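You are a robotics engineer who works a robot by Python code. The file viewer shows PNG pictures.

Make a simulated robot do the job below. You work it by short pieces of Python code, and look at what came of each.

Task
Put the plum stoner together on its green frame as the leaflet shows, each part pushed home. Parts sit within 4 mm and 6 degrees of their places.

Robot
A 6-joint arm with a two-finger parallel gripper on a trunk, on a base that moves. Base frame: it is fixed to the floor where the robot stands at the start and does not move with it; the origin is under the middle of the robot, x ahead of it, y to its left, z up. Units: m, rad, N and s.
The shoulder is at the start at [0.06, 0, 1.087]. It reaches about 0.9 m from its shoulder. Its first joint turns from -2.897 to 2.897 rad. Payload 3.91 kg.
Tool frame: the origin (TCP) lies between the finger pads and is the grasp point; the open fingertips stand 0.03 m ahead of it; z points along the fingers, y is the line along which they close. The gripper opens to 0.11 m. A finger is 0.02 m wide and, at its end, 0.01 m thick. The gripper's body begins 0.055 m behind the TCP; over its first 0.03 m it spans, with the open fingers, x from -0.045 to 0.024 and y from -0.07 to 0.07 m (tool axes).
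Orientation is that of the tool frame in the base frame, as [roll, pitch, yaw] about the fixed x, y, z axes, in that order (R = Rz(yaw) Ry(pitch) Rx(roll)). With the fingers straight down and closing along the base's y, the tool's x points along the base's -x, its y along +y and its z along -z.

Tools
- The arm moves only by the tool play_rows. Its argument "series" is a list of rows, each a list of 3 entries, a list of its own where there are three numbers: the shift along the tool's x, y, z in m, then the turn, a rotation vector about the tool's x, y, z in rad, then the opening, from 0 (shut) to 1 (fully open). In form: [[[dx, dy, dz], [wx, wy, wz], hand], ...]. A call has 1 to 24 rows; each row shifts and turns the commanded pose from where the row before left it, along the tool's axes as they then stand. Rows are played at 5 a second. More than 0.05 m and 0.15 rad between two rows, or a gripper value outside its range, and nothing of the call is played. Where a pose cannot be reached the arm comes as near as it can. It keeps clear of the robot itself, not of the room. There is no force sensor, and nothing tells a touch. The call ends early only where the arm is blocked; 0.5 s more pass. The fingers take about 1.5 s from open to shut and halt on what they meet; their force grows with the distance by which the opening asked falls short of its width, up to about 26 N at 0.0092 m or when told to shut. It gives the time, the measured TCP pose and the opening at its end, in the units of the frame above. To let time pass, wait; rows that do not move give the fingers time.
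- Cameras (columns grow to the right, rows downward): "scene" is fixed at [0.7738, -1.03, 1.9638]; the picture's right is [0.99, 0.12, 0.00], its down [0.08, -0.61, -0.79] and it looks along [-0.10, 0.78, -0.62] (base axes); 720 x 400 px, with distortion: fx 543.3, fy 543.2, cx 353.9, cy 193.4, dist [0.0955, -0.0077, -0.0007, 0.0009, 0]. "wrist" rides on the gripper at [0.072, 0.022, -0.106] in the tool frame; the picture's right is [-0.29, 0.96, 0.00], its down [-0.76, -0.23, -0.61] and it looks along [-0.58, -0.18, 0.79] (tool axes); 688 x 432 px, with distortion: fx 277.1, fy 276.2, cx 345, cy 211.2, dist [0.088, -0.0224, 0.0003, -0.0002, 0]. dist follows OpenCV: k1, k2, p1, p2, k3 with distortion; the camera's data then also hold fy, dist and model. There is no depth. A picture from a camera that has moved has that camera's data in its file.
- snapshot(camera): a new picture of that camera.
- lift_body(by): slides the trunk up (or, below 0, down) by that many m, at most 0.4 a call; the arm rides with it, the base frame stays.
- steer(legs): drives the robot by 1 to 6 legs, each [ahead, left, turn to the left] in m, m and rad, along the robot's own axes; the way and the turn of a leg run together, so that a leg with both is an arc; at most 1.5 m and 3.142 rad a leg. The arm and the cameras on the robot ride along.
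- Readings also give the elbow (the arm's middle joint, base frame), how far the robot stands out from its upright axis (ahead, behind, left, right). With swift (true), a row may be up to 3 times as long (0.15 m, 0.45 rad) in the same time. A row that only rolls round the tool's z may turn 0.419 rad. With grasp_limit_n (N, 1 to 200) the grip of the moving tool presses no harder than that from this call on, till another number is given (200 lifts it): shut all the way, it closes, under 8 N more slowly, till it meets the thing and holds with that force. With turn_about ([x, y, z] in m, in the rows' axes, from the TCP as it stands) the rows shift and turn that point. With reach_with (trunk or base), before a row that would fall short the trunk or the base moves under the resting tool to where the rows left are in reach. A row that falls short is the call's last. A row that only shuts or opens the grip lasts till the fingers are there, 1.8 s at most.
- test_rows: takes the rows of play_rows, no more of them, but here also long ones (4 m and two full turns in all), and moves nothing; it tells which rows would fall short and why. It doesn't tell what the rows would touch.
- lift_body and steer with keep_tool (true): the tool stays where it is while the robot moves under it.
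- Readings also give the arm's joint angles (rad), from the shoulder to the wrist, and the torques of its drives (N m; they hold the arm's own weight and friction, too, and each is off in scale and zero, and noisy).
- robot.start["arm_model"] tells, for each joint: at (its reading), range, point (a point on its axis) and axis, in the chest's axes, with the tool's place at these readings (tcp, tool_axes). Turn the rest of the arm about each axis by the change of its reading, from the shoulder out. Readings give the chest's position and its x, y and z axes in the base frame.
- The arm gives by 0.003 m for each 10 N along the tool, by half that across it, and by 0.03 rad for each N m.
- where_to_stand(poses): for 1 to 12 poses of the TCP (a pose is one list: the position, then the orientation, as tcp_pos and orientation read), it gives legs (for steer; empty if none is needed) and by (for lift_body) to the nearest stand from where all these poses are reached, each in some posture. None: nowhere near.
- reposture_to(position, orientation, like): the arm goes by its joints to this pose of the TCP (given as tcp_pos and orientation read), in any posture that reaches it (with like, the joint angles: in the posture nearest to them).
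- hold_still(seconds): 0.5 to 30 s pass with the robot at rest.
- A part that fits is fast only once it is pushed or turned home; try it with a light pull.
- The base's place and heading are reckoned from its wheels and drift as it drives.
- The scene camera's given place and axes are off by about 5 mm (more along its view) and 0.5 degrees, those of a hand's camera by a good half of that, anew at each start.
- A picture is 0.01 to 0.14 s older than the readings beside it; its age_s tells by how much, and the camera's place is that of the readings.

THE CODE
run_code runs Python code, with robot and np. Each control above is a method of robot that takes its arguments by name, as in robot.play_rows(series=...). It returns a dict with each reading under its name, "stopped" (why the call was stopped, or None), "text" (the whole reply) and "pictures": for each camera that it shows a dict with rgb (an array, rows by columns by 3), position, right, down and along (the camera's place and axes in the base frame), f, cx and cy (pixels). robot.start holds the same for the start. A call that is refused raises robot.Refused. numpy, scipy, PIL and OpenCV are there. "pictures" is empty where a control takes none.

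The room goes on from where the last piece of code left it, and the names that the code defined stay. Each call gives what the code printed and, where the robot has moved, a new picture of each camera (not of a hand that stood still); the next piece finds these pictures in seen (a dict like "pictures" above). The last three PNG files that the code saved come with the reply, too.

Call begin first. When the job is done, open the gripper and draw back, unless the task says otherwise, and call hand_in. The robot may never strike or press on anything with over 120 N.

Request:
begin()

```text
The code runs in /workdir/runs/start0.
time: 0.0
tcp_pos: [0.2987, -0.1797, 1.2285]
orientation: [3.141, 0.0, 3.14]
opening: 0.1099
joint angles: [0.644, -0.024, 0.0, 1.553, 0.0, 1.613, -0.646]
joint torques: [0.07, -6.74, 0.01, -6.02, 0.0, 0.03, -0.02]
elbow: [0.0253, 0.0233, 1.4481]
trunk travel left (down, up): [-0.527, 0.063]
robot x, y, heading: [-0.0001, -0.002, -0.0]
stands out: [0.352, 0.296, 0.296, 0.296]
chest position: [0.0001, -0.0007, 1.0868]
chest axes: [[1.0, 0.0, 0.0], [0.0, 1.0, -0.0002], [0.0, 0.0002, 1.0]]
at 0 s; pictures: scene, wrist
```

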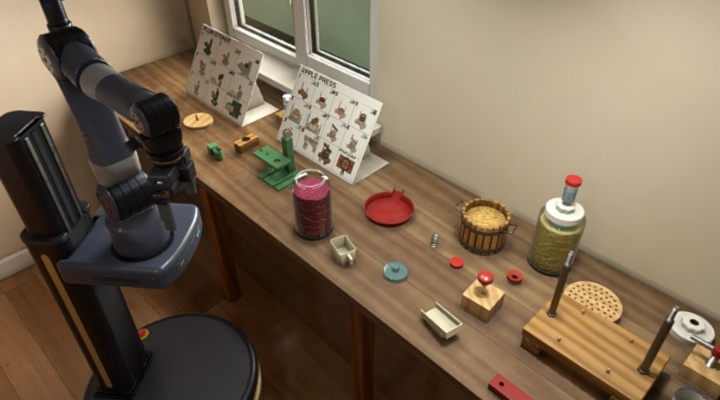

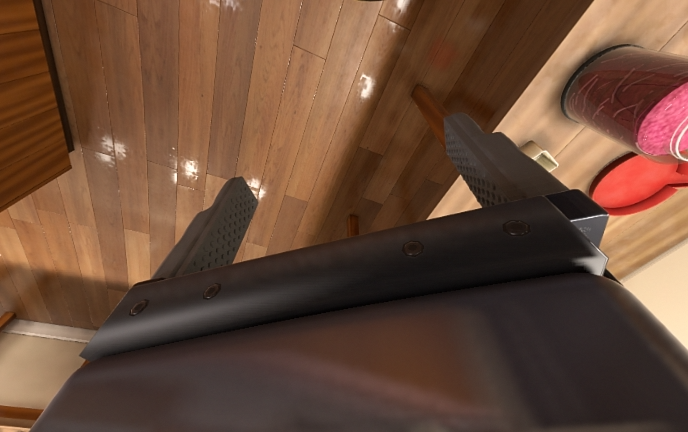

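```python
import cv2
from PIL import Image
S=robot.start
print({k:v for k,v in S.items() if k not in('pictures','text')})
for c,p in S['pictures'].items():
    print(c,{k:v for k,v in p.items() if k!='rgb'})
im=S['pictures']['scene']['rgb']
def save(name,im,box=None,s=1):
    if box: im=im[box[1]:box[3],box[0]:box[2]]
    im=cv2.resize(np.ascontiguousarray(im),None,fx=s,fy=s,interpolation=cv2.INTER_CUBIC)
    Image.fromarray(im).save(name)
save('a.png',im,(160,10,400,210),5)
save('b.png',im,(280,150,720,400),3)
```

```text
{'stopped': None, 'time': 0.0, 'tcp_pos': [0.2987, -0.1797, 1.2285], 'orientation': [3.141, 0.0, 3.14], 'opening': 0.1099, 'joint angles': [0.644, -0.024, 0.0, 1.553, 0.0, 1.613, -0.646], 'joint torques': [0.07, -6.74, 0.01, -6.02, 0.0, 0.03, -0.02], 'elbow': [0.0253, 0.0233, 1.4481], 'trunk travel left (down, up)': [-0.527, 0.063], 'robot x, y, heading': [-0.0001, -0.002, -0.0], 'stands out': [0.352, 0.296, 0.296, 0.296], 'chest position': [0.0001, -0.0007, 1.0868], 'chest axes': [[1.0, 0.0, 0.0], [0.0, 1.0, -0.0002], [0.0, 0.0002, 1.0]], 'arm_model': {'at': [0.6449, -0.02461, 0.0, 1.55299, 0.0, 1.61321, -0.6449], 'range': [[-2.86234, 2.86234], [-1.46608, 2.05949], [0.0, 0.0], [0.03491, 2.6529], [-2.86234, 2.86234], [-2.00713, 2.00713], [-3.00197, 3.00197]], 'point': [[0.06, -0.0002, -0.1655], [0.06, -0.0002, 0.0002], [0.0578, 0.0013, 0.1093], [0.0289, 0.0231, 0.3633], [0.1157, -0.0423, 0.3379], [0.2982, -0.1795, 0.3475], [0.2982, -0.1795, 0.2775]], 'axis': [[0.0, 0.0002, -1.0], [0.6011, 0.7992, 0.0002], [0.0, 0.0, 0.0], [0.6011, 0.7992, 0.0002], [0.7985, -0.6005, 0.0423], [0.6011, 0.7992, 0.0002], [0.0, 0.0002, -1.0]], 'slides': [False, False, False, False, False, False, False], 'tcp': [0.2981, -0.1794, 0.1425], 'tool_axes': [[-1.0, -0.0001, 0.0], [-0.0001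, 1.0, 0.0002], [0.0, 0.0002, -1.0]]}}
scene {'position': array([ 0.7738, -1.03  ,  1.9638]), 'right': array([0.9926, 0.1216, 0.    ]), 'down': array([ 0.0752, -0.6142, -0.7856]), 'along': array([-0.0955,  0.7797, -0.6188]), 'f': 543.3, 'cx': 353.9, 'cy': 193.4, 'fy': 543.2, 'dist': array([ 0.0955, -0.0077, -0.0007,  0.0009,  0.    ]), 'model': 'radial', 'age_s': 0.067}
wrist {'position': array([ 0.2264, -0.1569,  1.3352]), 'right': array([ 2.896e-01,  9.571e-01, -1.000e-04]), 'down': array([ 0.7603, -0.23  ,  0.6075]), 'along': array([ 0.5814, -0.176 , -0.7943]), 'f': 277.1, 'cx': 345.0, 'cy': 211.2, 'fy': 276.2, 'dist': array([ 0.088 , -0.0224,  0.0003, -0.0002,  0.    ]), 'model': 'radial', 'age_s': 0.042}
at 0 s; pictures: a.png, b.png
```

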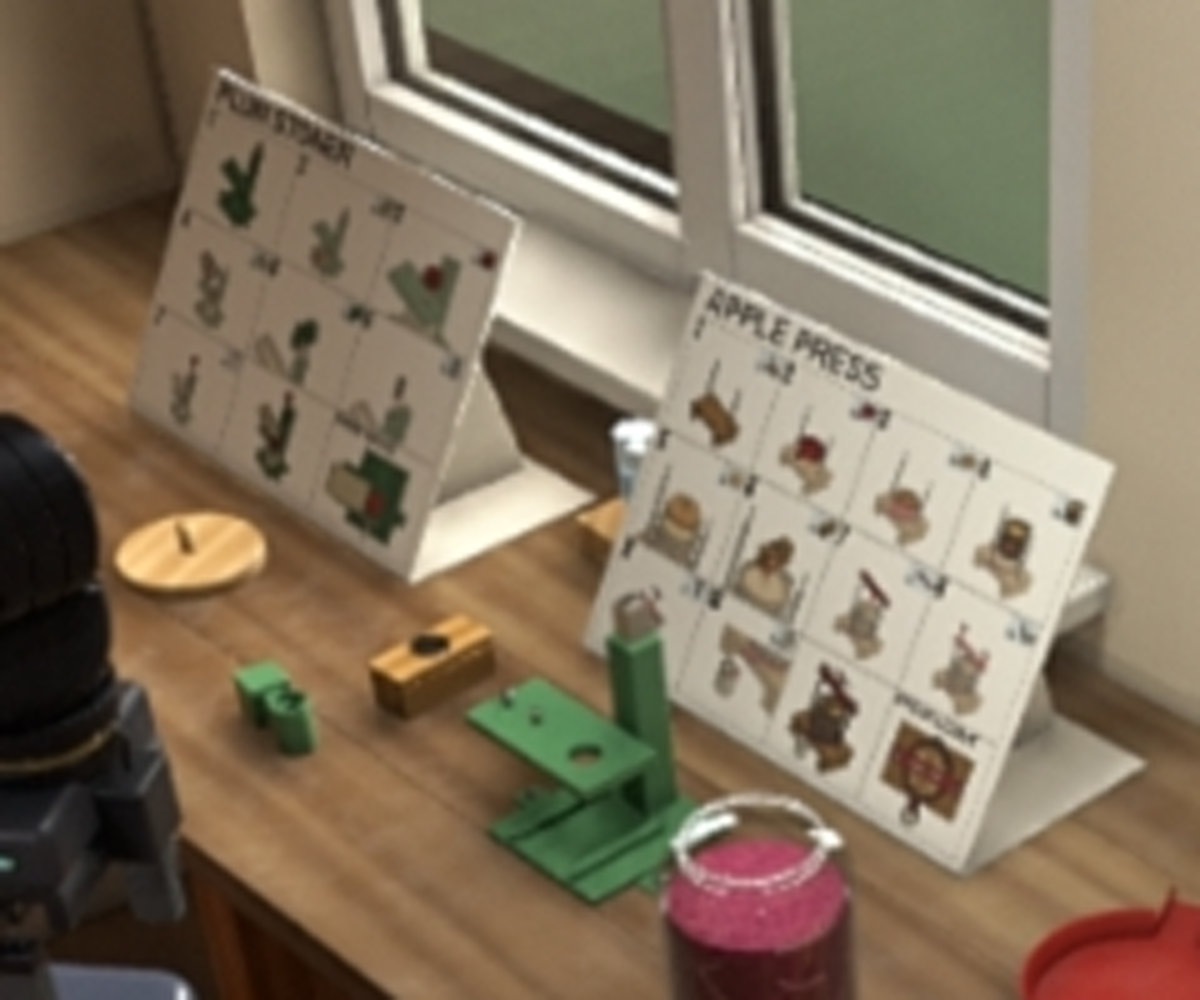

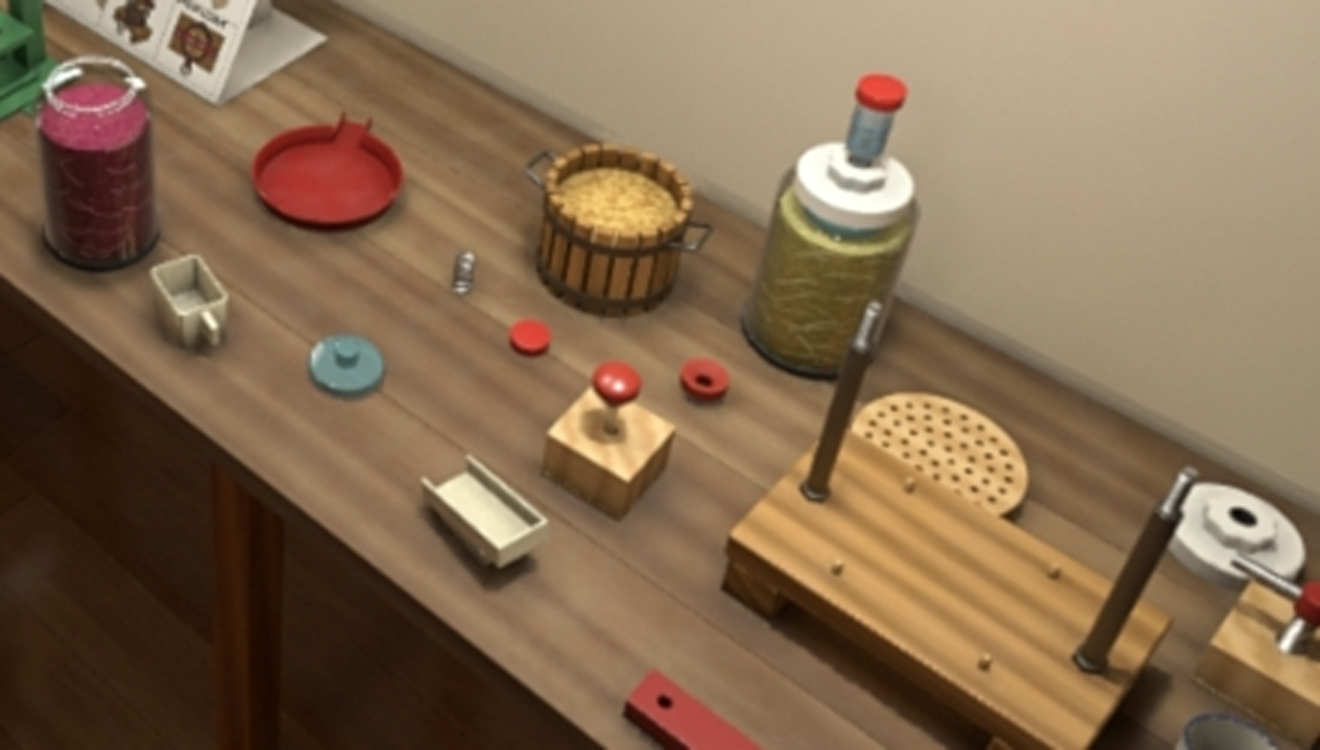

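```python
from scipy.spatial.transform import Rotation as Rot
np.set_printoptions(precision=4,suppress=True,linewidth=150)
def KD(p):
    return np.array([[p['f'],0,p['cx']],[0,p['fy'],p['cy']],[0,0,1.]]),np.array(p['dist'],float)
def CR(p): return np.array([p['right'],p['down'],p['along']]).T
def ray(p,u,v):
    K,D=KD(p)
    x=cv2.undistortPointsIter(np.array([[[u,v]]],float),K,D,None,None,(3,50,1e-9))[0,0]
    d=CR(p)@np.array([x[0],x[1],1.]); return np.array(p['position']),d/np.linalg.norm(d)
def onz(p,u,v,z):
    o,d=ray(p,u,v); return o+d*(z-o[2])/d[2]
def proj(p,X):
    K,D=KD(p); X=np.atleast_2d(X); c=(X-np.array(p['position']))@CR(p)
    r=cv2.projectPoints(c.astype(float),np.zeros(3),np.zeros(3),K,D)[0][:,0]
    return r if len(r)>1 else r[0]
def tri(*obs):
    A=np.zeros((3,3));b=np.zeros(3);rs=[]
    for p,u,v in obs:
        o,d=ray(p,u,v);M=np.eye(3)-np.outer(d,d);A+=M;b+=M@o;rs.append((M,o))
    X=np.linalg.solve(A,b); return X,np.array([np.linalg.norm(M@(X-o)) for M,o in rs])
sc=S['pictures']['scene'];wr=S['pictures']['wrist']
print(tri((sc,343,243),(wr,538,153)))
print(tri((sc,389,209),(wr,637,183)))
print(tri((sc,313,226),(wr,598,85)))
for z in (0.85,0.9):
  print(z)
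  for n,(u,v) in dict(edge1=(200,180),edge2=(480,398),wall1=(390,150),wall2=(720,320),frame=(278,178),head=(215,155),leafL=(186,93),leafR=(242,126),bin=(343,260),chute=(442,330),spring=(434,246),cup=(514,279),plung=(483,310),disc=(457,263)).items():
    print(n,onz(sc,u,v,z))
```

```text
(array([0.5893, 0.1481, 0.8171]), array([0.0148, 0.0148]))
(array([0.7202, 0.3396, 0.8128]), array([0.0078, 0.0078]))
(array([0.4843, 0.2271, 0.8092]), array([0.0109, 0.0109]))
0.85
edge1 [0.0742 0.3827 0.85  ]
edge2 [ 0.9679 -0.3198  0.85  ]
wall1 [0.7024 0.6459 0.85  ]
wall2 [ 1.5614 -0.0195  0.85  ]
frame [0.3331 0.4265 0.85  ]
head [0.0762 0.5349 0.85  ]
leafL [-0.1929  0.9727  0.85  ]
leafR [0.116  0.7427 0.85  ]
bin [0.6084 0.0636 0.85  ]
chute [ 0.887  -0.1469  0.85  ]
spring [0.8662 0.1537 0.85  ]
cup [1.0826 0.0507 0.85  ]
plung [ 0.9921 -0.0695  0.85  ]
disc [0.931  0.0921 0.85  ]
0.9
edge1 [0.1056 0.3193 0.9   ]
edge2 [ 0.9592 -0.3517  0.9   ]
wall1 [0.7056 0.5707 0.9   ]
wall2 [ 1.526  -0.0648  0.9   ]
frame [0.3528 0.3611 0.9   ]
head [0.1075 0.4646 0.9   ]
leafL [-0.1495  0.8828  0.9   ]
leafR [0.1455 0.6631 0.9   ]
bin [0.6158 0.0145 0.9   ]
chute [ 0.8819 -0.1865  0.9   ]
spring [0.862  0.1006 0.9   ]
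cup [1.0688 0.0022 0.9   ]
plung [ 0.9823 -0.1127  0.9   ]
disc [0.9239 0.0417 0.9   ]
at 0 s; pictures: none, as the robot has not moved
```

```python
for n,(u,v) in dict(edge1=(200,180),edge1b=(352,303),edge2=(480,398),wall1=(390,150),wall2=(720,320),end=(125,72),end2=(190,52)).items():
    print(n,onz(sc,u,v,0.8))
print('floor wall',onz(sc,0,278,0),onz(sc,30,265,0))
last=S
def upd(r):
    global last
    last=r
    if r.get('stopped'): print('STOPPED',r['stopped'])
    return r
def pose(r=None):
    r=r or last
    return np.array(r['tcp_pos']),Rot.from_euler('xyz',r['orientation']).as_matrix()
r=upd(robot.steer(legs=[[0,0,0.905]]))
print(r['text'])
r=upd(robot.steer(legs=[[0,0.35,0]]))
print(r['text'])
```

```text
edge1 [0.0428 0.4461 0.8   ]
edge1b [ 0.6481 -0.0475  0.8   ]
edge2 [ 0.9767 -0.288   0.8   ]
wall1 [0.6992 0.7211 0.8   ]
wall2 [1.5967 0.0259 0.8   ]
end [-0.5862  1.2203  0.8   ]
end2 [-0.37    1.4831  0.8   ]
floor wall [-1.1126  0.5978 -0.    ] [-1.0277  0.6918  0.    ]
time: 2.6
tcp_pos: [0.3234, 0.1251, 1.2281]
orientation: [-3.141, 0.0, -2.231]
opening: 0.1099
joint angles: [0.644, -0.024, 0.0, 1.553, 0.0, 1.613, -0.644]
joint torques: [0.65, -6.91, 0.0, -6.03, 0.06, 0.02, -0.06]
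elbow: [-0.0024, 0.0366, 1.449]
trunk travel left (down, up): [-0.527, 0.063]
robot x, y, heading: [0.0009, -0.0005, 0.909]
stands out: [0.352, 0.296, 0.296, 0.296]
chest position: [-0.0001, -0.0008, 1.0868]
chest axes: [[0.613, 0.7901, 0.0], [-0.7901, 0.613, -0.0002], [-0.0002, 0.0002, 1.0]]
time: 5.0
tcp_pos: [0.0502, 0.3356, 1.2286]
orientation: [3.139, 0.001, -2.231]
opening: 0.1099
joint angles: [0.646, -0.024, 0.0, 1.553, 0.0, 1.613, -0.646]
joint torques: [-0.5, -7.45, 0.07, -5.8, 0.03, 0.1, 0.02]
elbow: [-0.2776, 0.2491, 1.4532]
trunk travel left (down, up): [-0.527, 0.063]
robot x, y, heading: [-0.275, 0.2077, 0.908]
stands out: [0.352, 0.296, 0.296, 0.296]
chest position: [-0.2734, 0.2115, 1.0866]
chest axes: [[0.6147, 0.7888, 0.0], [-0.7888, 0.6147, 0.0002], [0.0002, -0.0001, 1.0]]
at 5 s; pictures: scene, wrist
```

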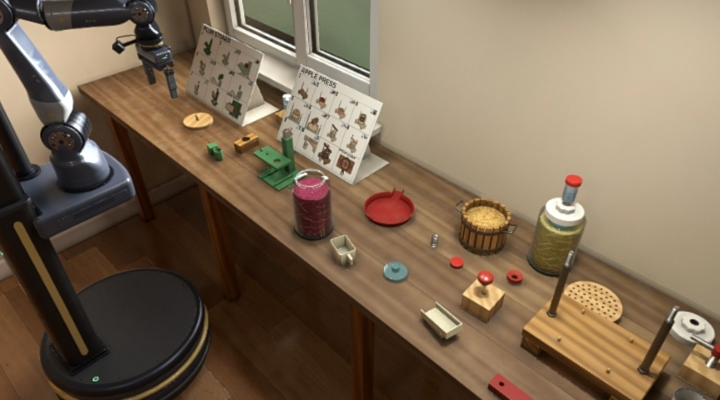

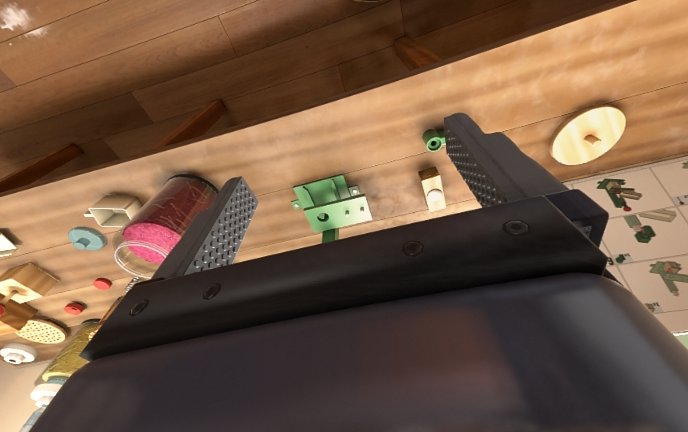

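```python
TH=0.908
RT=Rot.from_euler('z',TH).as_matrix()   # table frame -> base
def T2B(p): return RT@np.array(p,float)
def B2T(p): return RT.T@np.array(p,float)
R0=np.diag([-1.,1,-1])
def ori(yaw=0,tilt=0,roll=0):
    # table-frame orientation; tilt>0 : fingers point forward (away), degrees
    return Rot.from_euler('z',yaw,degrees=True).as_matrix()@Rot.from_euler('y',-tilt,degrees=True).as_matrix()@R0@Rot.from_euler('z',roll,degrees=True).as_matrix()
def poseT(r=None):
    p,R=pose(r); return RT.T@p,RT.T@R
def camT(p):
    q=dict(p)
    for k in('position','right','down','along'): q[k]=RT.T@np.array(p[k])
    return q
grip=1.0
def mkrows(p0,R0_,p1,R1,step=0.04,rstep=0.12,g=None):
    g=grip if g is None else g
    rv=Rot.from_matrix(R0_.T@R1).as_rotvec()
    n=int(max(1,np.ceil(np.linalg.norm(p1-p0)/step-1e-9),np.ceil(np.linalg.norm(rv)/rstep-1e-9)))
    rows=[];R=R0_.copy()
    for i in range(n):
        rows.append([list(map(float,R.T@((p1-p0)/n))),list(map(float,rv/n)),float(g)])
        R=R@Rot.from_rotvec(rv/n).as_matrix()
    return rows
def status():
    p,R=poseT(); print('t',last['time'],'tcpT',p,'z',R[:,2],'y',R[:,1],'open',last['opening'],'q',last['joint angles'])
def test(p1,R1):
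    p0,R0_=poseT()
    rv=Rot.from_matrix(R0_.T@R1).as_rotvec()
    rows=mkrows(p0,R0_,np.array(p1,float),R1,0.1,0.3)
    return robot.test_rows(series=rows)['text']
def go(p1,R1=None,step=0.04,rstep=0.12,**kw):
    p0,R0_=poseT()
    if R1 is None: R1=R0_
    p1=np.array(p1,float)
    rows=mkrows(p0,R0_,p1,R1,step,rstep)
    for i in range(0,len(rows),24):
        r=upd(robot.play_rows(series=rows[i:i+24],**kw))
        if r['stopped']: break
    p,R=poseT()
    print('go err mm',(p-p1)*1000,'deg',np.degrees(Rot.from_matrix(R@R1.T).as_rotvec()))
    return r
CAMP=np.array([0.072,0.022,-0.106])
def snap(c='wrist'):
    r=robot.snapshot(camera=c); return camT(r['pictures'][c])
scT=camT(sc)
status()
R1=ori(0,50)
cam=np.array([0.45,0.60,1.10])
p1=cam-R1@CAMP
print(p1)
print(test(p1,R1))
```

```text
t 5.0 tcpT [0.2954 0.1669 1.2286] z [ 0.001   0.0026 -1.    ] y [-0.0026  1.      0.0026] open 0.1099 q [0.646, -0.024, 0.0, 1.553, 0.0, 1.613, -0.646]
[0.5775 0.578  1.087 ]
every row is in reach
at 5 s; pictures: scene, wrist
```

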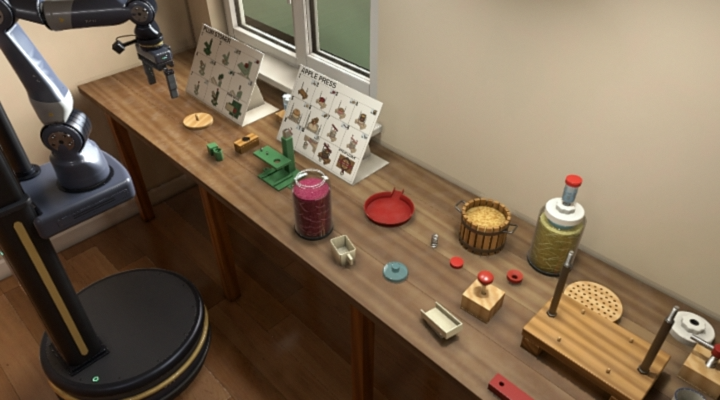

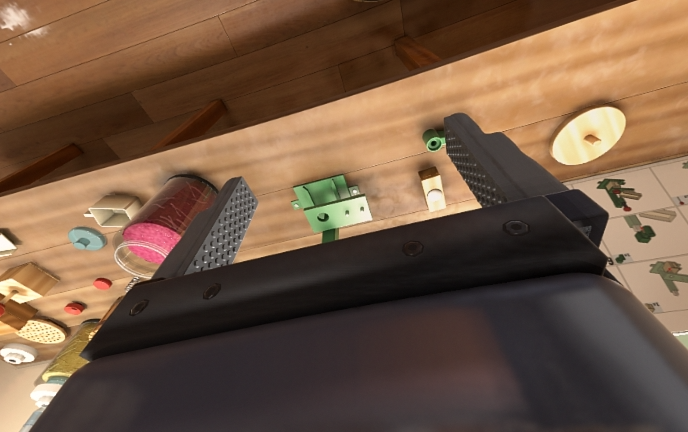

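```python
R1=ori(0,40)
go([0.56,0.60,1.09],R1)
status()
w1=snap()
save('a.png',w1['rgb'][::-1,::-1],None,2)
```

```text
go err mm [-0.2955  0.1707 -2.7   ] deg [-0.1137  0.0651 -0.4052]
t 8.2 tcpT [0.5597 0.6002 1.0873] z [ 0.6419 -0.0061 -0.7668] y [ 0.0071  1.     -0.002 ] open 0.1099 q [-0.6, 0.532, 0.0, 1.482, -0.668, 0.635, 1.056]
at 8 s; pictures: scene, wrist, a.png
```

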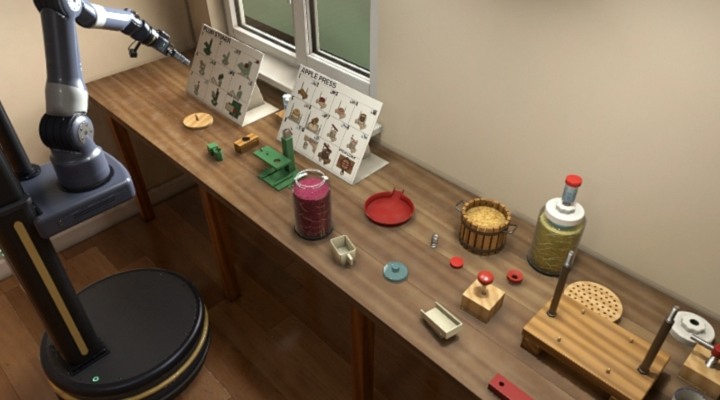

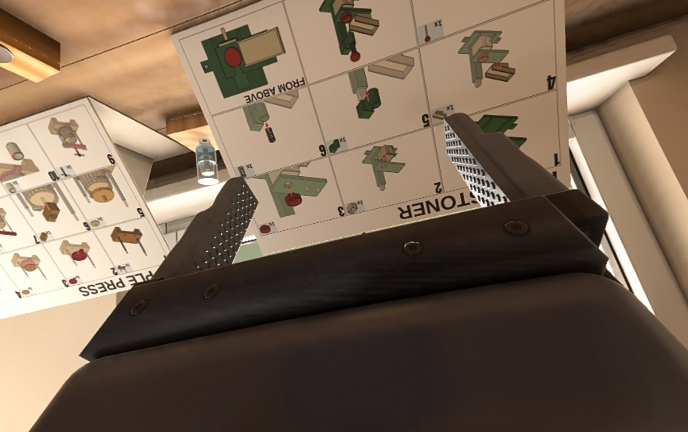

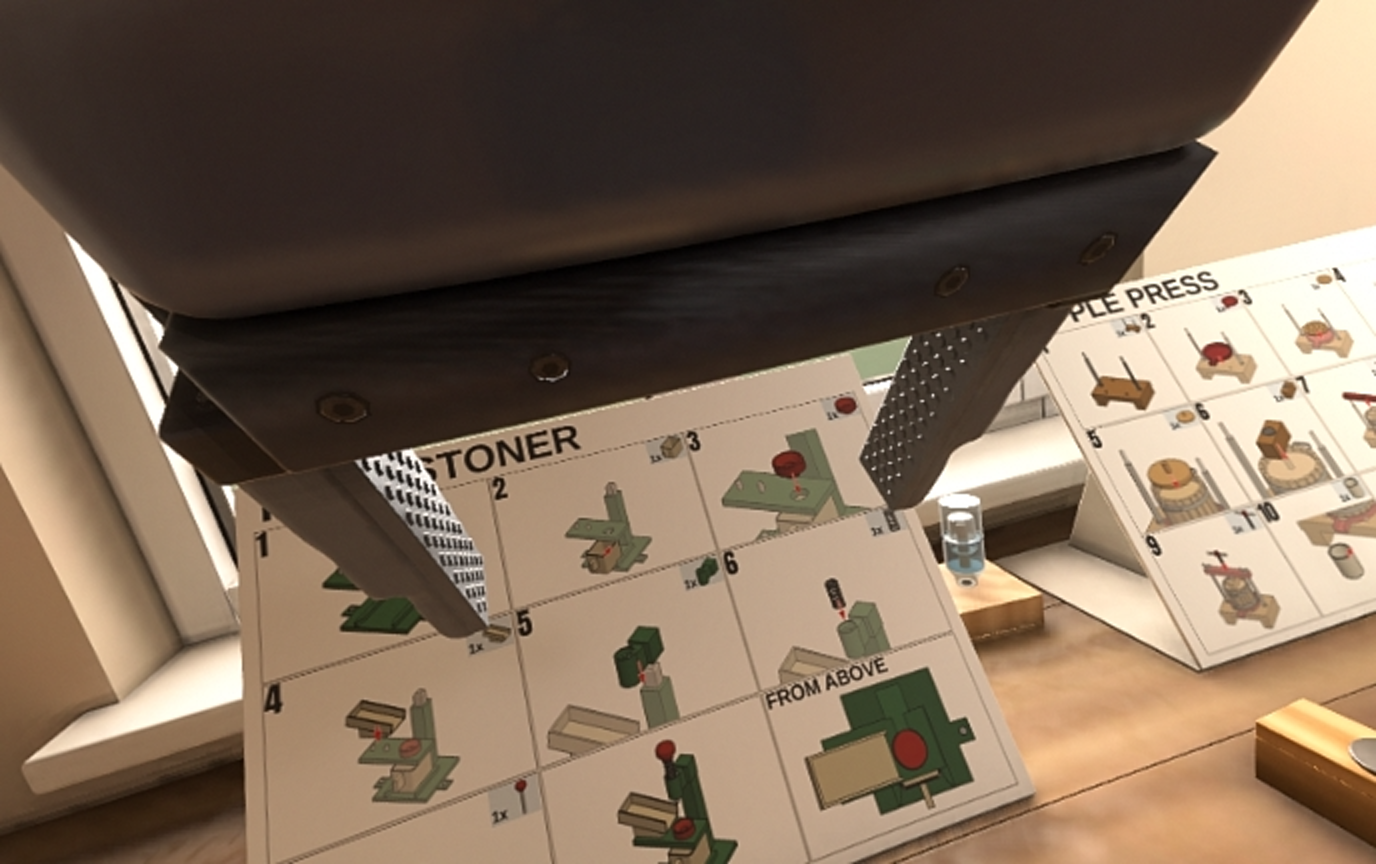

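```python
BR=tri((scT,242.2,126),(w1,171,34));TR=tri((scT,264,53.5),(w1,261,255));print(BR,TR)
print(onz(scT,186,93,BR[0][2]))
```

```text
(array([0.682 , 0.415 , 0.8108]), array([0.0077, 0.0077])) (array([0.8296, 0.4112, 1.0699]), array([0.009, 0.009]))
[0.6827 0.8208 0.8108]
at 8 s; pictures: none, as the robot has not moved
```

```python
LO=np.array([0.682,0.82,0.81]);LU=np.array([0,-1.,0]);LV=np.array([0.1476,0,0.259]);LV/=np.linalg.norm(LV);LN=np.cross(LU,LV)
print(LN)
def rect(p,O,U,V,u0,u1,v0,v1,res):
    us=np.arange(u0,u1,res);vs=np.arange(v1,v0,-res)
    uu,vv=np.meshgrid(us,vs);X=O+uu[...,None]*U+vv[...,None]*V
    c=(X-p['position'])@CR(p);x=c[...,0]/c[...,2];y=c[...,1]/c[...,2];r2=x*x+y*y;k1,k2,p1,p2,k3=p['dist']
    f=1+k1*r2+k2*r2*r2
    xd=x*f+2*p1*x*y+p2*(r2+2*x*x);yd=y*f+p1*(r2+2*y*y)+2*p2*x*y
    mx=(p['f']*xd+p['cx']);my=(p['fy']*yd+p['cy']);bad=(c[...,2]<=0)|(r2>3.2);mx[bad]=-10
    return cv2.remap(p['rgb'],mx.astype(np.float32),my.astype(np.float32),cv2.INTER_LANCZOS4)
Rl=ori(0,43)
rayT=np.array([-0.28,-0.085,0.955])
def leafview(u,v,d=0.2):
    X=LO+u*LU+v*LV
    cam=X-d*(Rl@rayT)
    go(cam-Rl@CAMP,Rl)
    w=snap()
    return w,rect(w,LO,LU,LV,u-0.085,u+0.085,v-0.062,v+0.062,0.00025)
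LVW={}
for k,(u,v) in {1:(0.075,0.225),2:(0.2,0.225),3:(0.33,0.225),6:(0.33,0.14)}.items():
    LVW[k]=leafview(u,v)
Image.fromarray(np.vstack([np.hstack([LVW[1][1],LVW[2][1]]),np.hstack([LVW[3][1],LVW[6][1]])])).save('a.png')
```

```text
[-0.8688  0.      0.4951]
go err mm [-1.4613  1.4051  1.2383] deg [0.1505 0.0857 0.2888]
go err mm [ 1.2794 -1.1058  1.5383] deg [-0.0666 -0.0865  0.0863]
go err mm [-0.177  -0.8781 -0.0617] deg [-0.0247 -0.0865  0.1254]
go err mm [-0.1469 -0.4694 -0.7119] deg [-0.0248 -0.0864 -0.0465]
Traceback (most recent call last):
  File "code7", line 23, in <module>
    Image.fromarray(np.vstack([np.hstack([LVW[1][1],LVW[2][1]]),np.hstack([LVW[3][1],LVW[6][1]])])).save('a.png')
                                                                ~~~~~~~~~^^^^^^^^^^^^^^^^^^^^^^^
ValueError: all the input array dimensions except for the concatenation axis must match exactly, but along dimension 0, the array at index 0 has size 497 and the array at index 1 has size 496
at 15 s; pictures: scene, wrist
```

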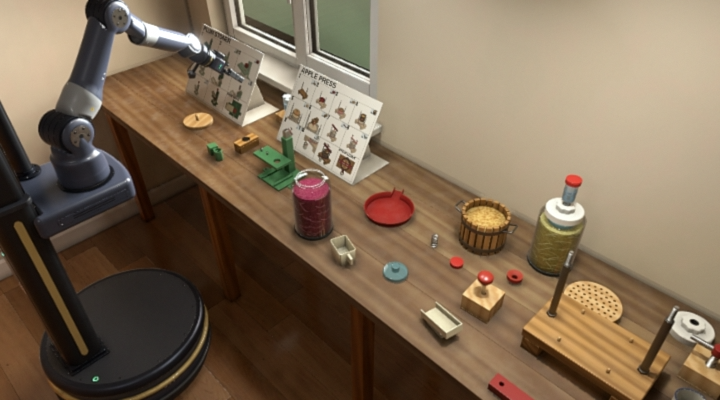

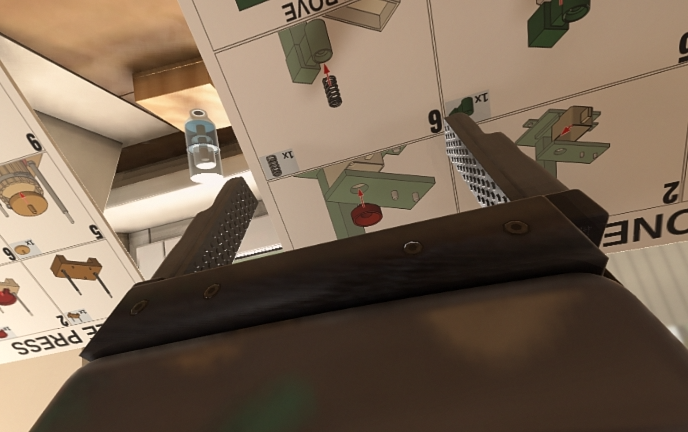

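```python
def grid(name,ims,nc=2):
    h=max(i.shape[0] for i in ims);w=max(i.shape[1] for i in ims)
    nr=(len(ims)+nc-1)//nc;G=np.zeros((nr*h,nc*w,3),np.uint8)
    for k,i in enumerate(ims): G[(k//nc)*h:(k//nc)*h+i.shape[0],(k%nc)*w:(k%nc)*w+i.shape[1]]=i
    Image.fromarray(G).save(name)
grid('a.png',[LVW[k][1] for k in(1,2,3,6)])
grid('b.png',[LVW[k][0]['rgb'] for k in(1,2,3,6)])
for o in [((w1,299,129),(LVW[6][0],333,92)),((w1,267,131),(LVW[6][0],332,91)),((w1,293,199),(LVW[6][0],367,214))]:
    X,e=tri(*o);print(X,e,(X-LO)@LN)
```

```text
[0.9558 0.4586 0.7876] [0.0039 0.0039] -0.24901654284900765
[0.741  0.4859 0.9218] [0.003 0.003] 0.0041171843926618955
[0.7905 0.4864 0.9998] [0.0002 0.0002] -0.00031141440123312413
at 15 s; pictures: a.png, b.png
```

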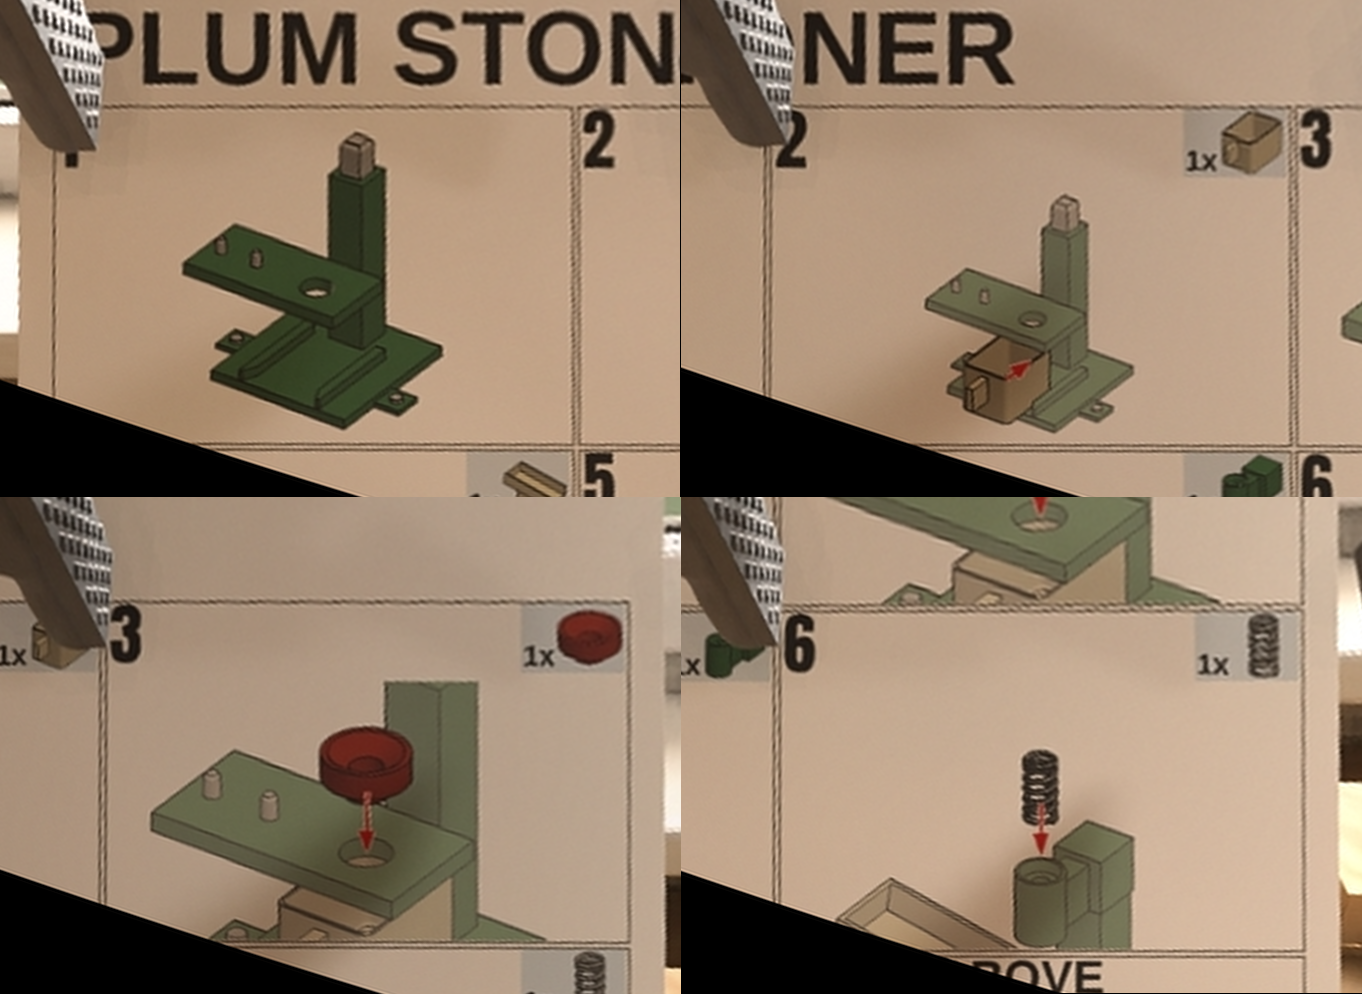

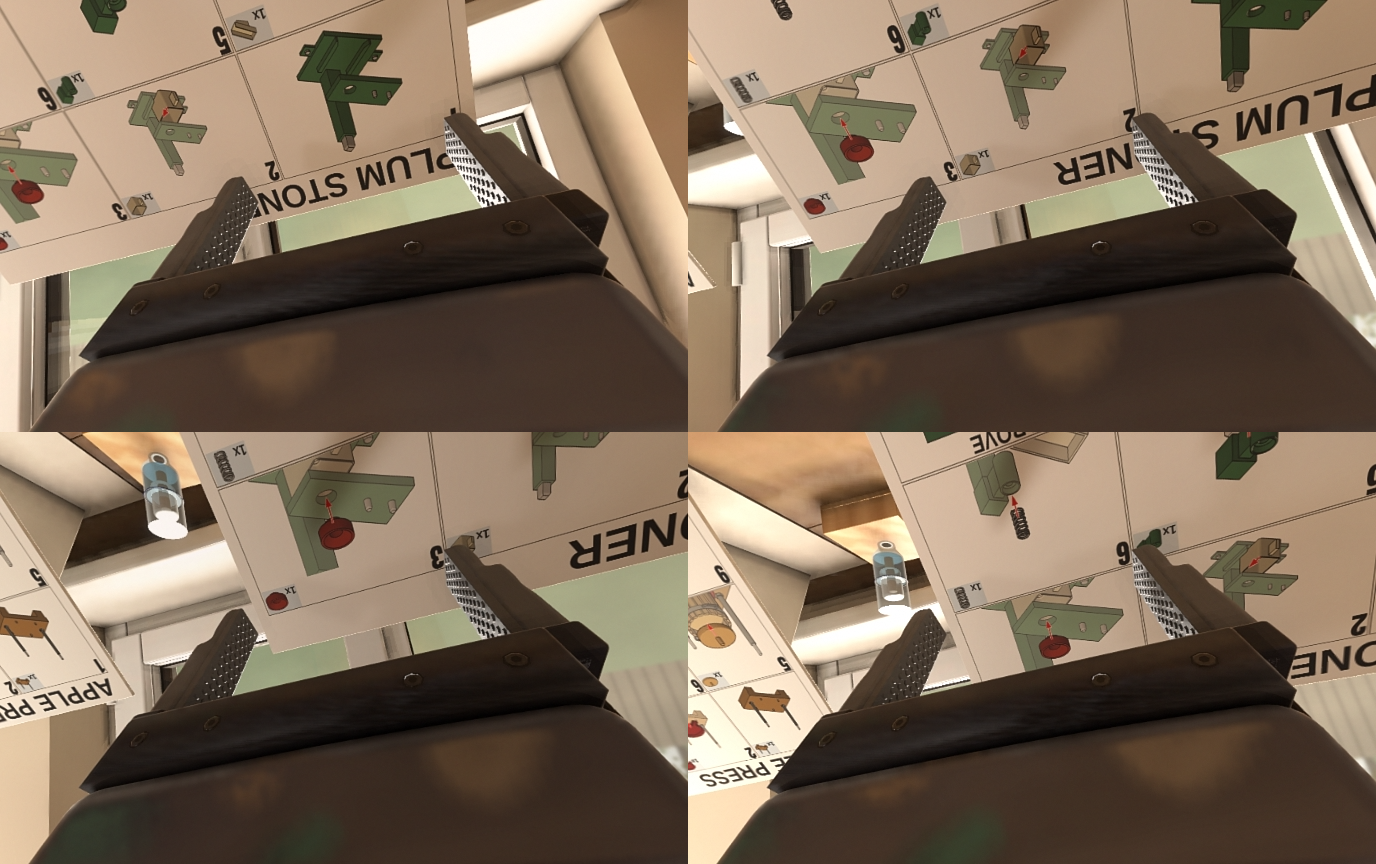

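```python
for k,(u,v) in {5:(0.2,0.14),4:(0.075,0.14),7:(0.075,0.055),8:(0.2,0.055),9:(0.33,0.055)}.items():
    LVW[k]=leafview(u,v,0.19)
grid('a.png',[LVW[k][1] for k in(4,5,7,8)])
save('b.png',LVW[9][1],None,2)
status()
```

```text
go err mm [ 0.5682  2.3241 -0.6371] deg [ 0.0679  0.4291 -0.1905]
go err mm [ 0.6274 -1.3521  0.5629] deg [-0.3186  0.1427 -0.2623]
go err mm [-0.3443  0.1774 -0.7873] deg [ 0.2333 -0.4875  0.1962]
go err mm [-0.0899  0.039   1.5127] deg [ 0.0248  0.0282 -0.0002]
go err mm [ 0.5515 -0.6329 -0.3873] deg [ 0.0248  0.0282 -0.0002]
t 21.2 tcpT [0.6721 0.4835 0.9254] z [ 0.6816  0.0003 -0.7317] y [0.     1.     0.0004] open 0.1099 q [-0.281, 0.922, 0.0, 1.414, -1.21, 0.204, 1.412]
at 21 s; pictures: scene, wrist, a.png, b.png
```

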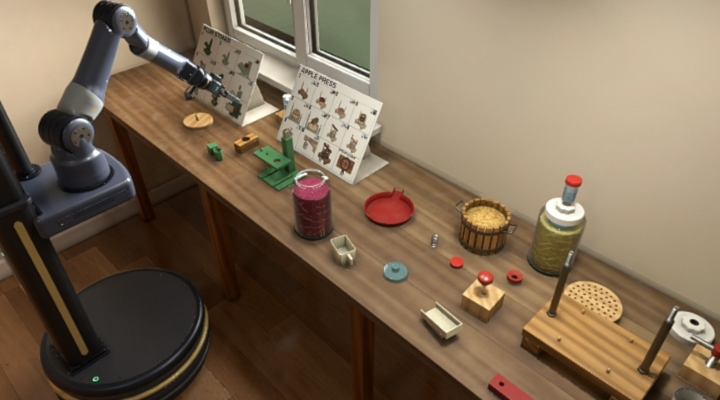

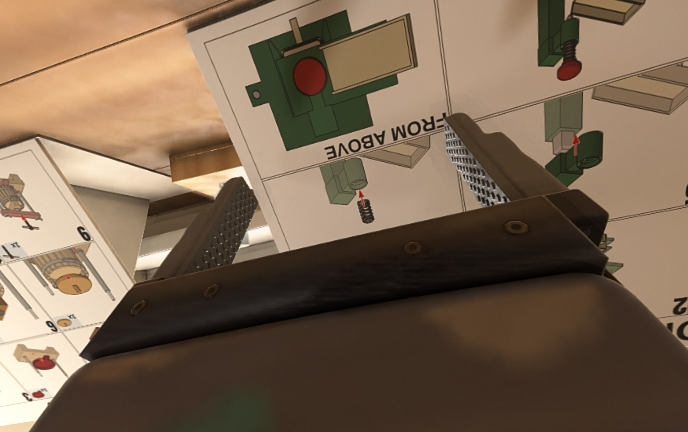

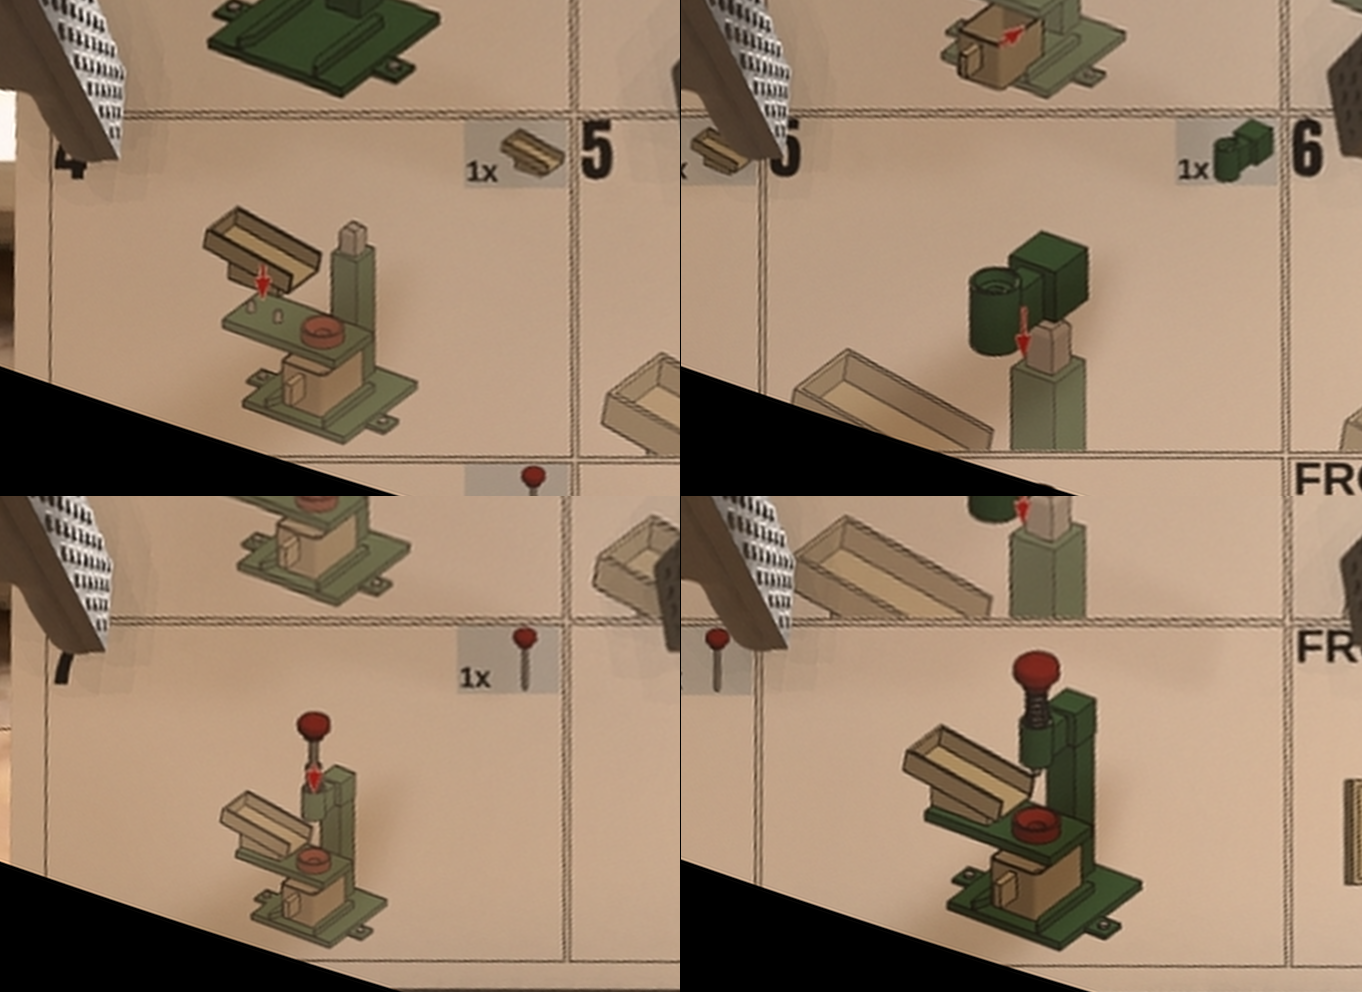

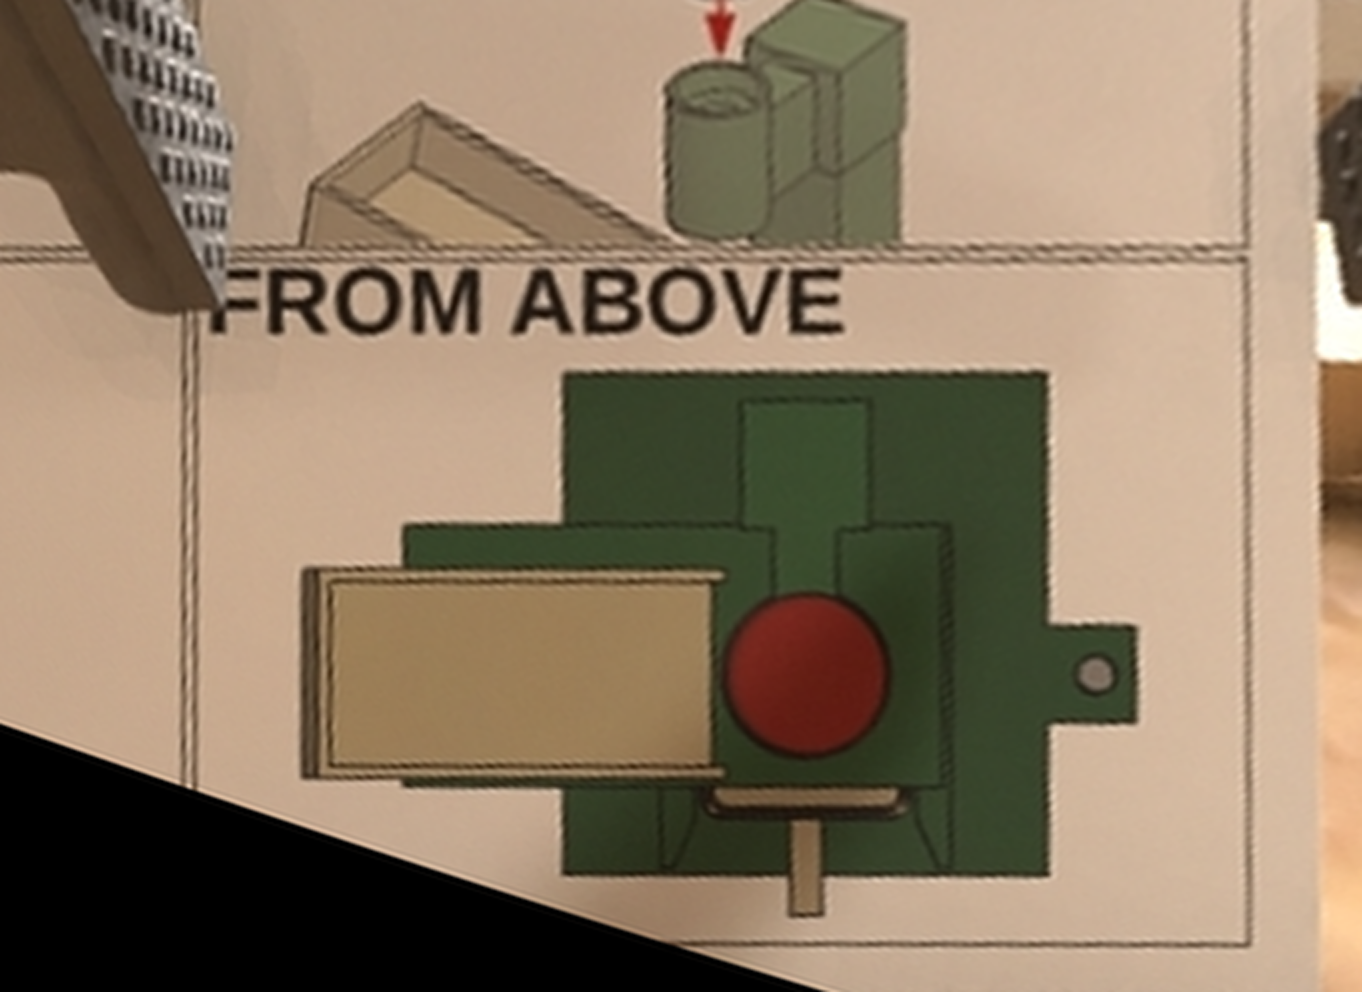

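```python
go([0.58,0.45,1.03],ori(0,30))
go([0.50,0.30,1.02],ori(0,0))
w=snap(); V={'h0':w}
status()
save('a.png',w['rgb'],(150,0,688,260),2.5)
```

```text
go err mm [ 1.295   1.5996 -0.5   ] deg [0.079  0.0344 0.1942]
go err mm [ 1.0469 -0.097  -0.3   ] deg [-0.2631 -0.0575  0.0911]
t 24.8 tcpT [0.501  0.2999 1.0197] z [ 0.001  -0.0046 -1.    ] y [-0.0016  1.     -0.0046] open 0.1099 q [0.105, 0.548, 0.0, 1.525, -0.003, 1.066, -0.103]
at 25 s; pictures: scene, wrist, a.png
```

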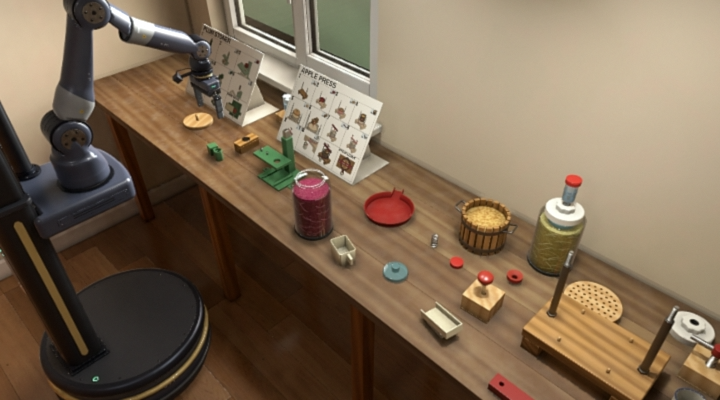

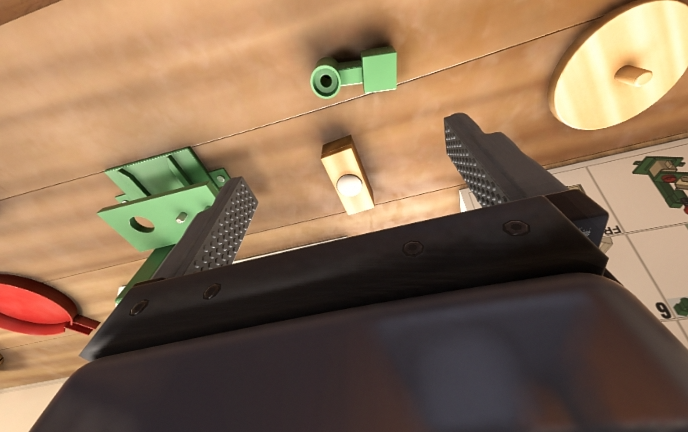

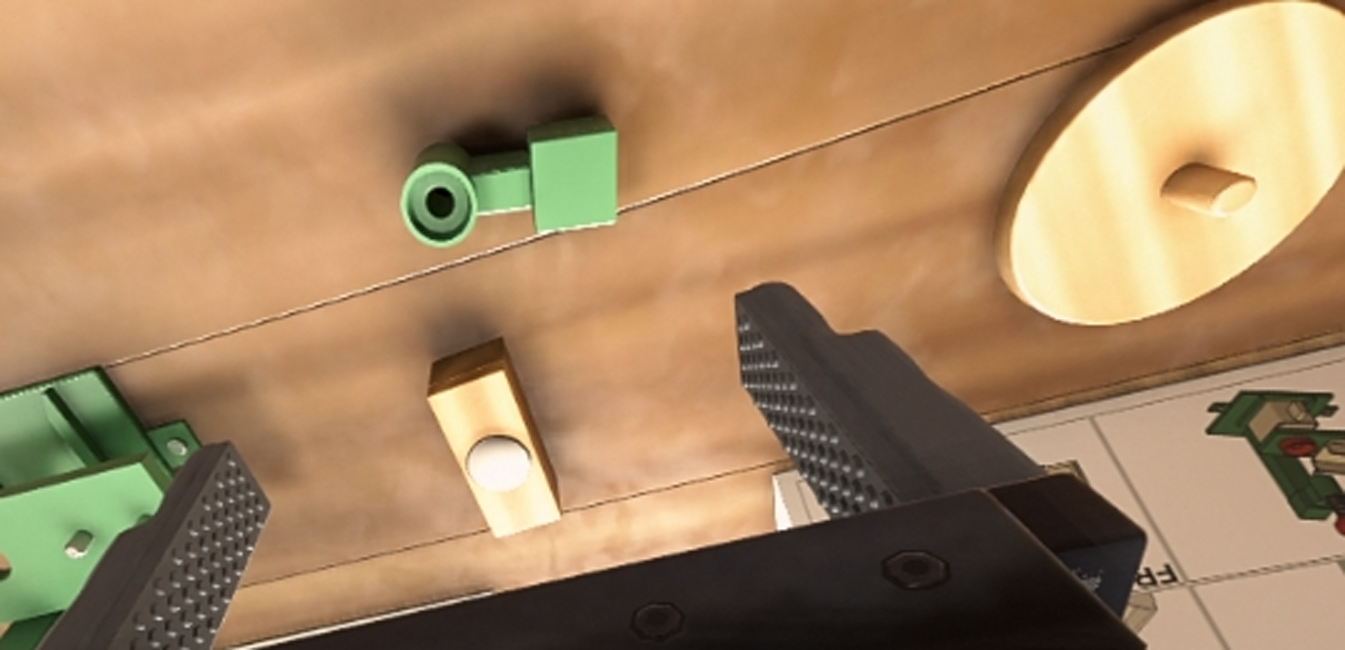

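```python
def snap(c='wrist'):
    r=robot.snapshot(camera=c); q=camT(r['pictures'][c])
    if 'tcp_pos' in r: upd(r)
    q['tp'],q['tR']=poseT(); q['q']=last['joint angles']; q['base']=last['robot x, y, heading']
    return q
def view(X,yaw,tilt,d=0.22,rayT=rayT,roll=0):
    R=ori(yaw,tilt,roll); cam=np.array(X)-d*(R@rayT); p=cam-R@CAMP
    go(p,R); return snap()
H=onz(V['h0'],352,72,0.85);print(H)
V['h0']['tp'],V['h0']['tR']=poseT()
for k,(yaw,tilt,d) in enumerate([(0,0,0.21),(-50,0,0.21),(-100,0,0.21),(-100,-15,0.27),(50,0,0.21),(100,0,0.21),(150,0,0.21),(100,-15,0.27),(0,-15,0.21),(0,25,0.22)]):
    V['h%d'%(k+1)]=view(H,yaw,tilt,d)
grid('a.png',[V['h%d'%k]['rgb'][:260] for k in range(1,11)])
status()
```

```text
[0.4823 0.312  0.85  ]
go err mm [-2.0815 -0.1971  0.65  ] deg [-0.2631 -0.0575  0.0911]
go err mm [ 0.4778 -0.1723 -1.35  ] deg [ 0.4911  0.2163 -0.3297]
go err mm [-0.2775  1.2875 -0.65  ] deg [-0.1289 -0.0696 -0.3015]
go err mm [ 0.6203 -1.0126  0.5924] deg [-0.1826 -0.114   0.2904]
go err mm [-0.2521  0.9967  0.15  ] deg [ 0.6168  0.1994 -0.1171]
go err mm [-0.6353 -0.5961  0.15  ] deg [-0.2662 -0.1398  0.0726]
go err mm [-0.7566 -0.6682 -1.55  ] deg [-0.2852  0.0321  0.0913]
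go err mm [2.0675 0.1524 2.4924] deg [ 0.1333  0.169  -0.195 ]
go err mm [-0.6597 -0.1262  0.1881] deg [ 0.1434 -0.1605 -0.1189]
go err mm [-0.4234  1.1436  0.3581] deg [-0.0307 -0.0383  0.1342]
t 48.8 tcpT [0.4473 0.3098 0.9491] z [ 0.4232  0.0005 -0.906 ] y [-0.0023  1.     -0.0005] open 0.1099 q [0.127, 0.461, 0.0, 2.063, 0.304, 0.192, -0.417]
at 49 s; pictures: scene, wrist, a.png
```

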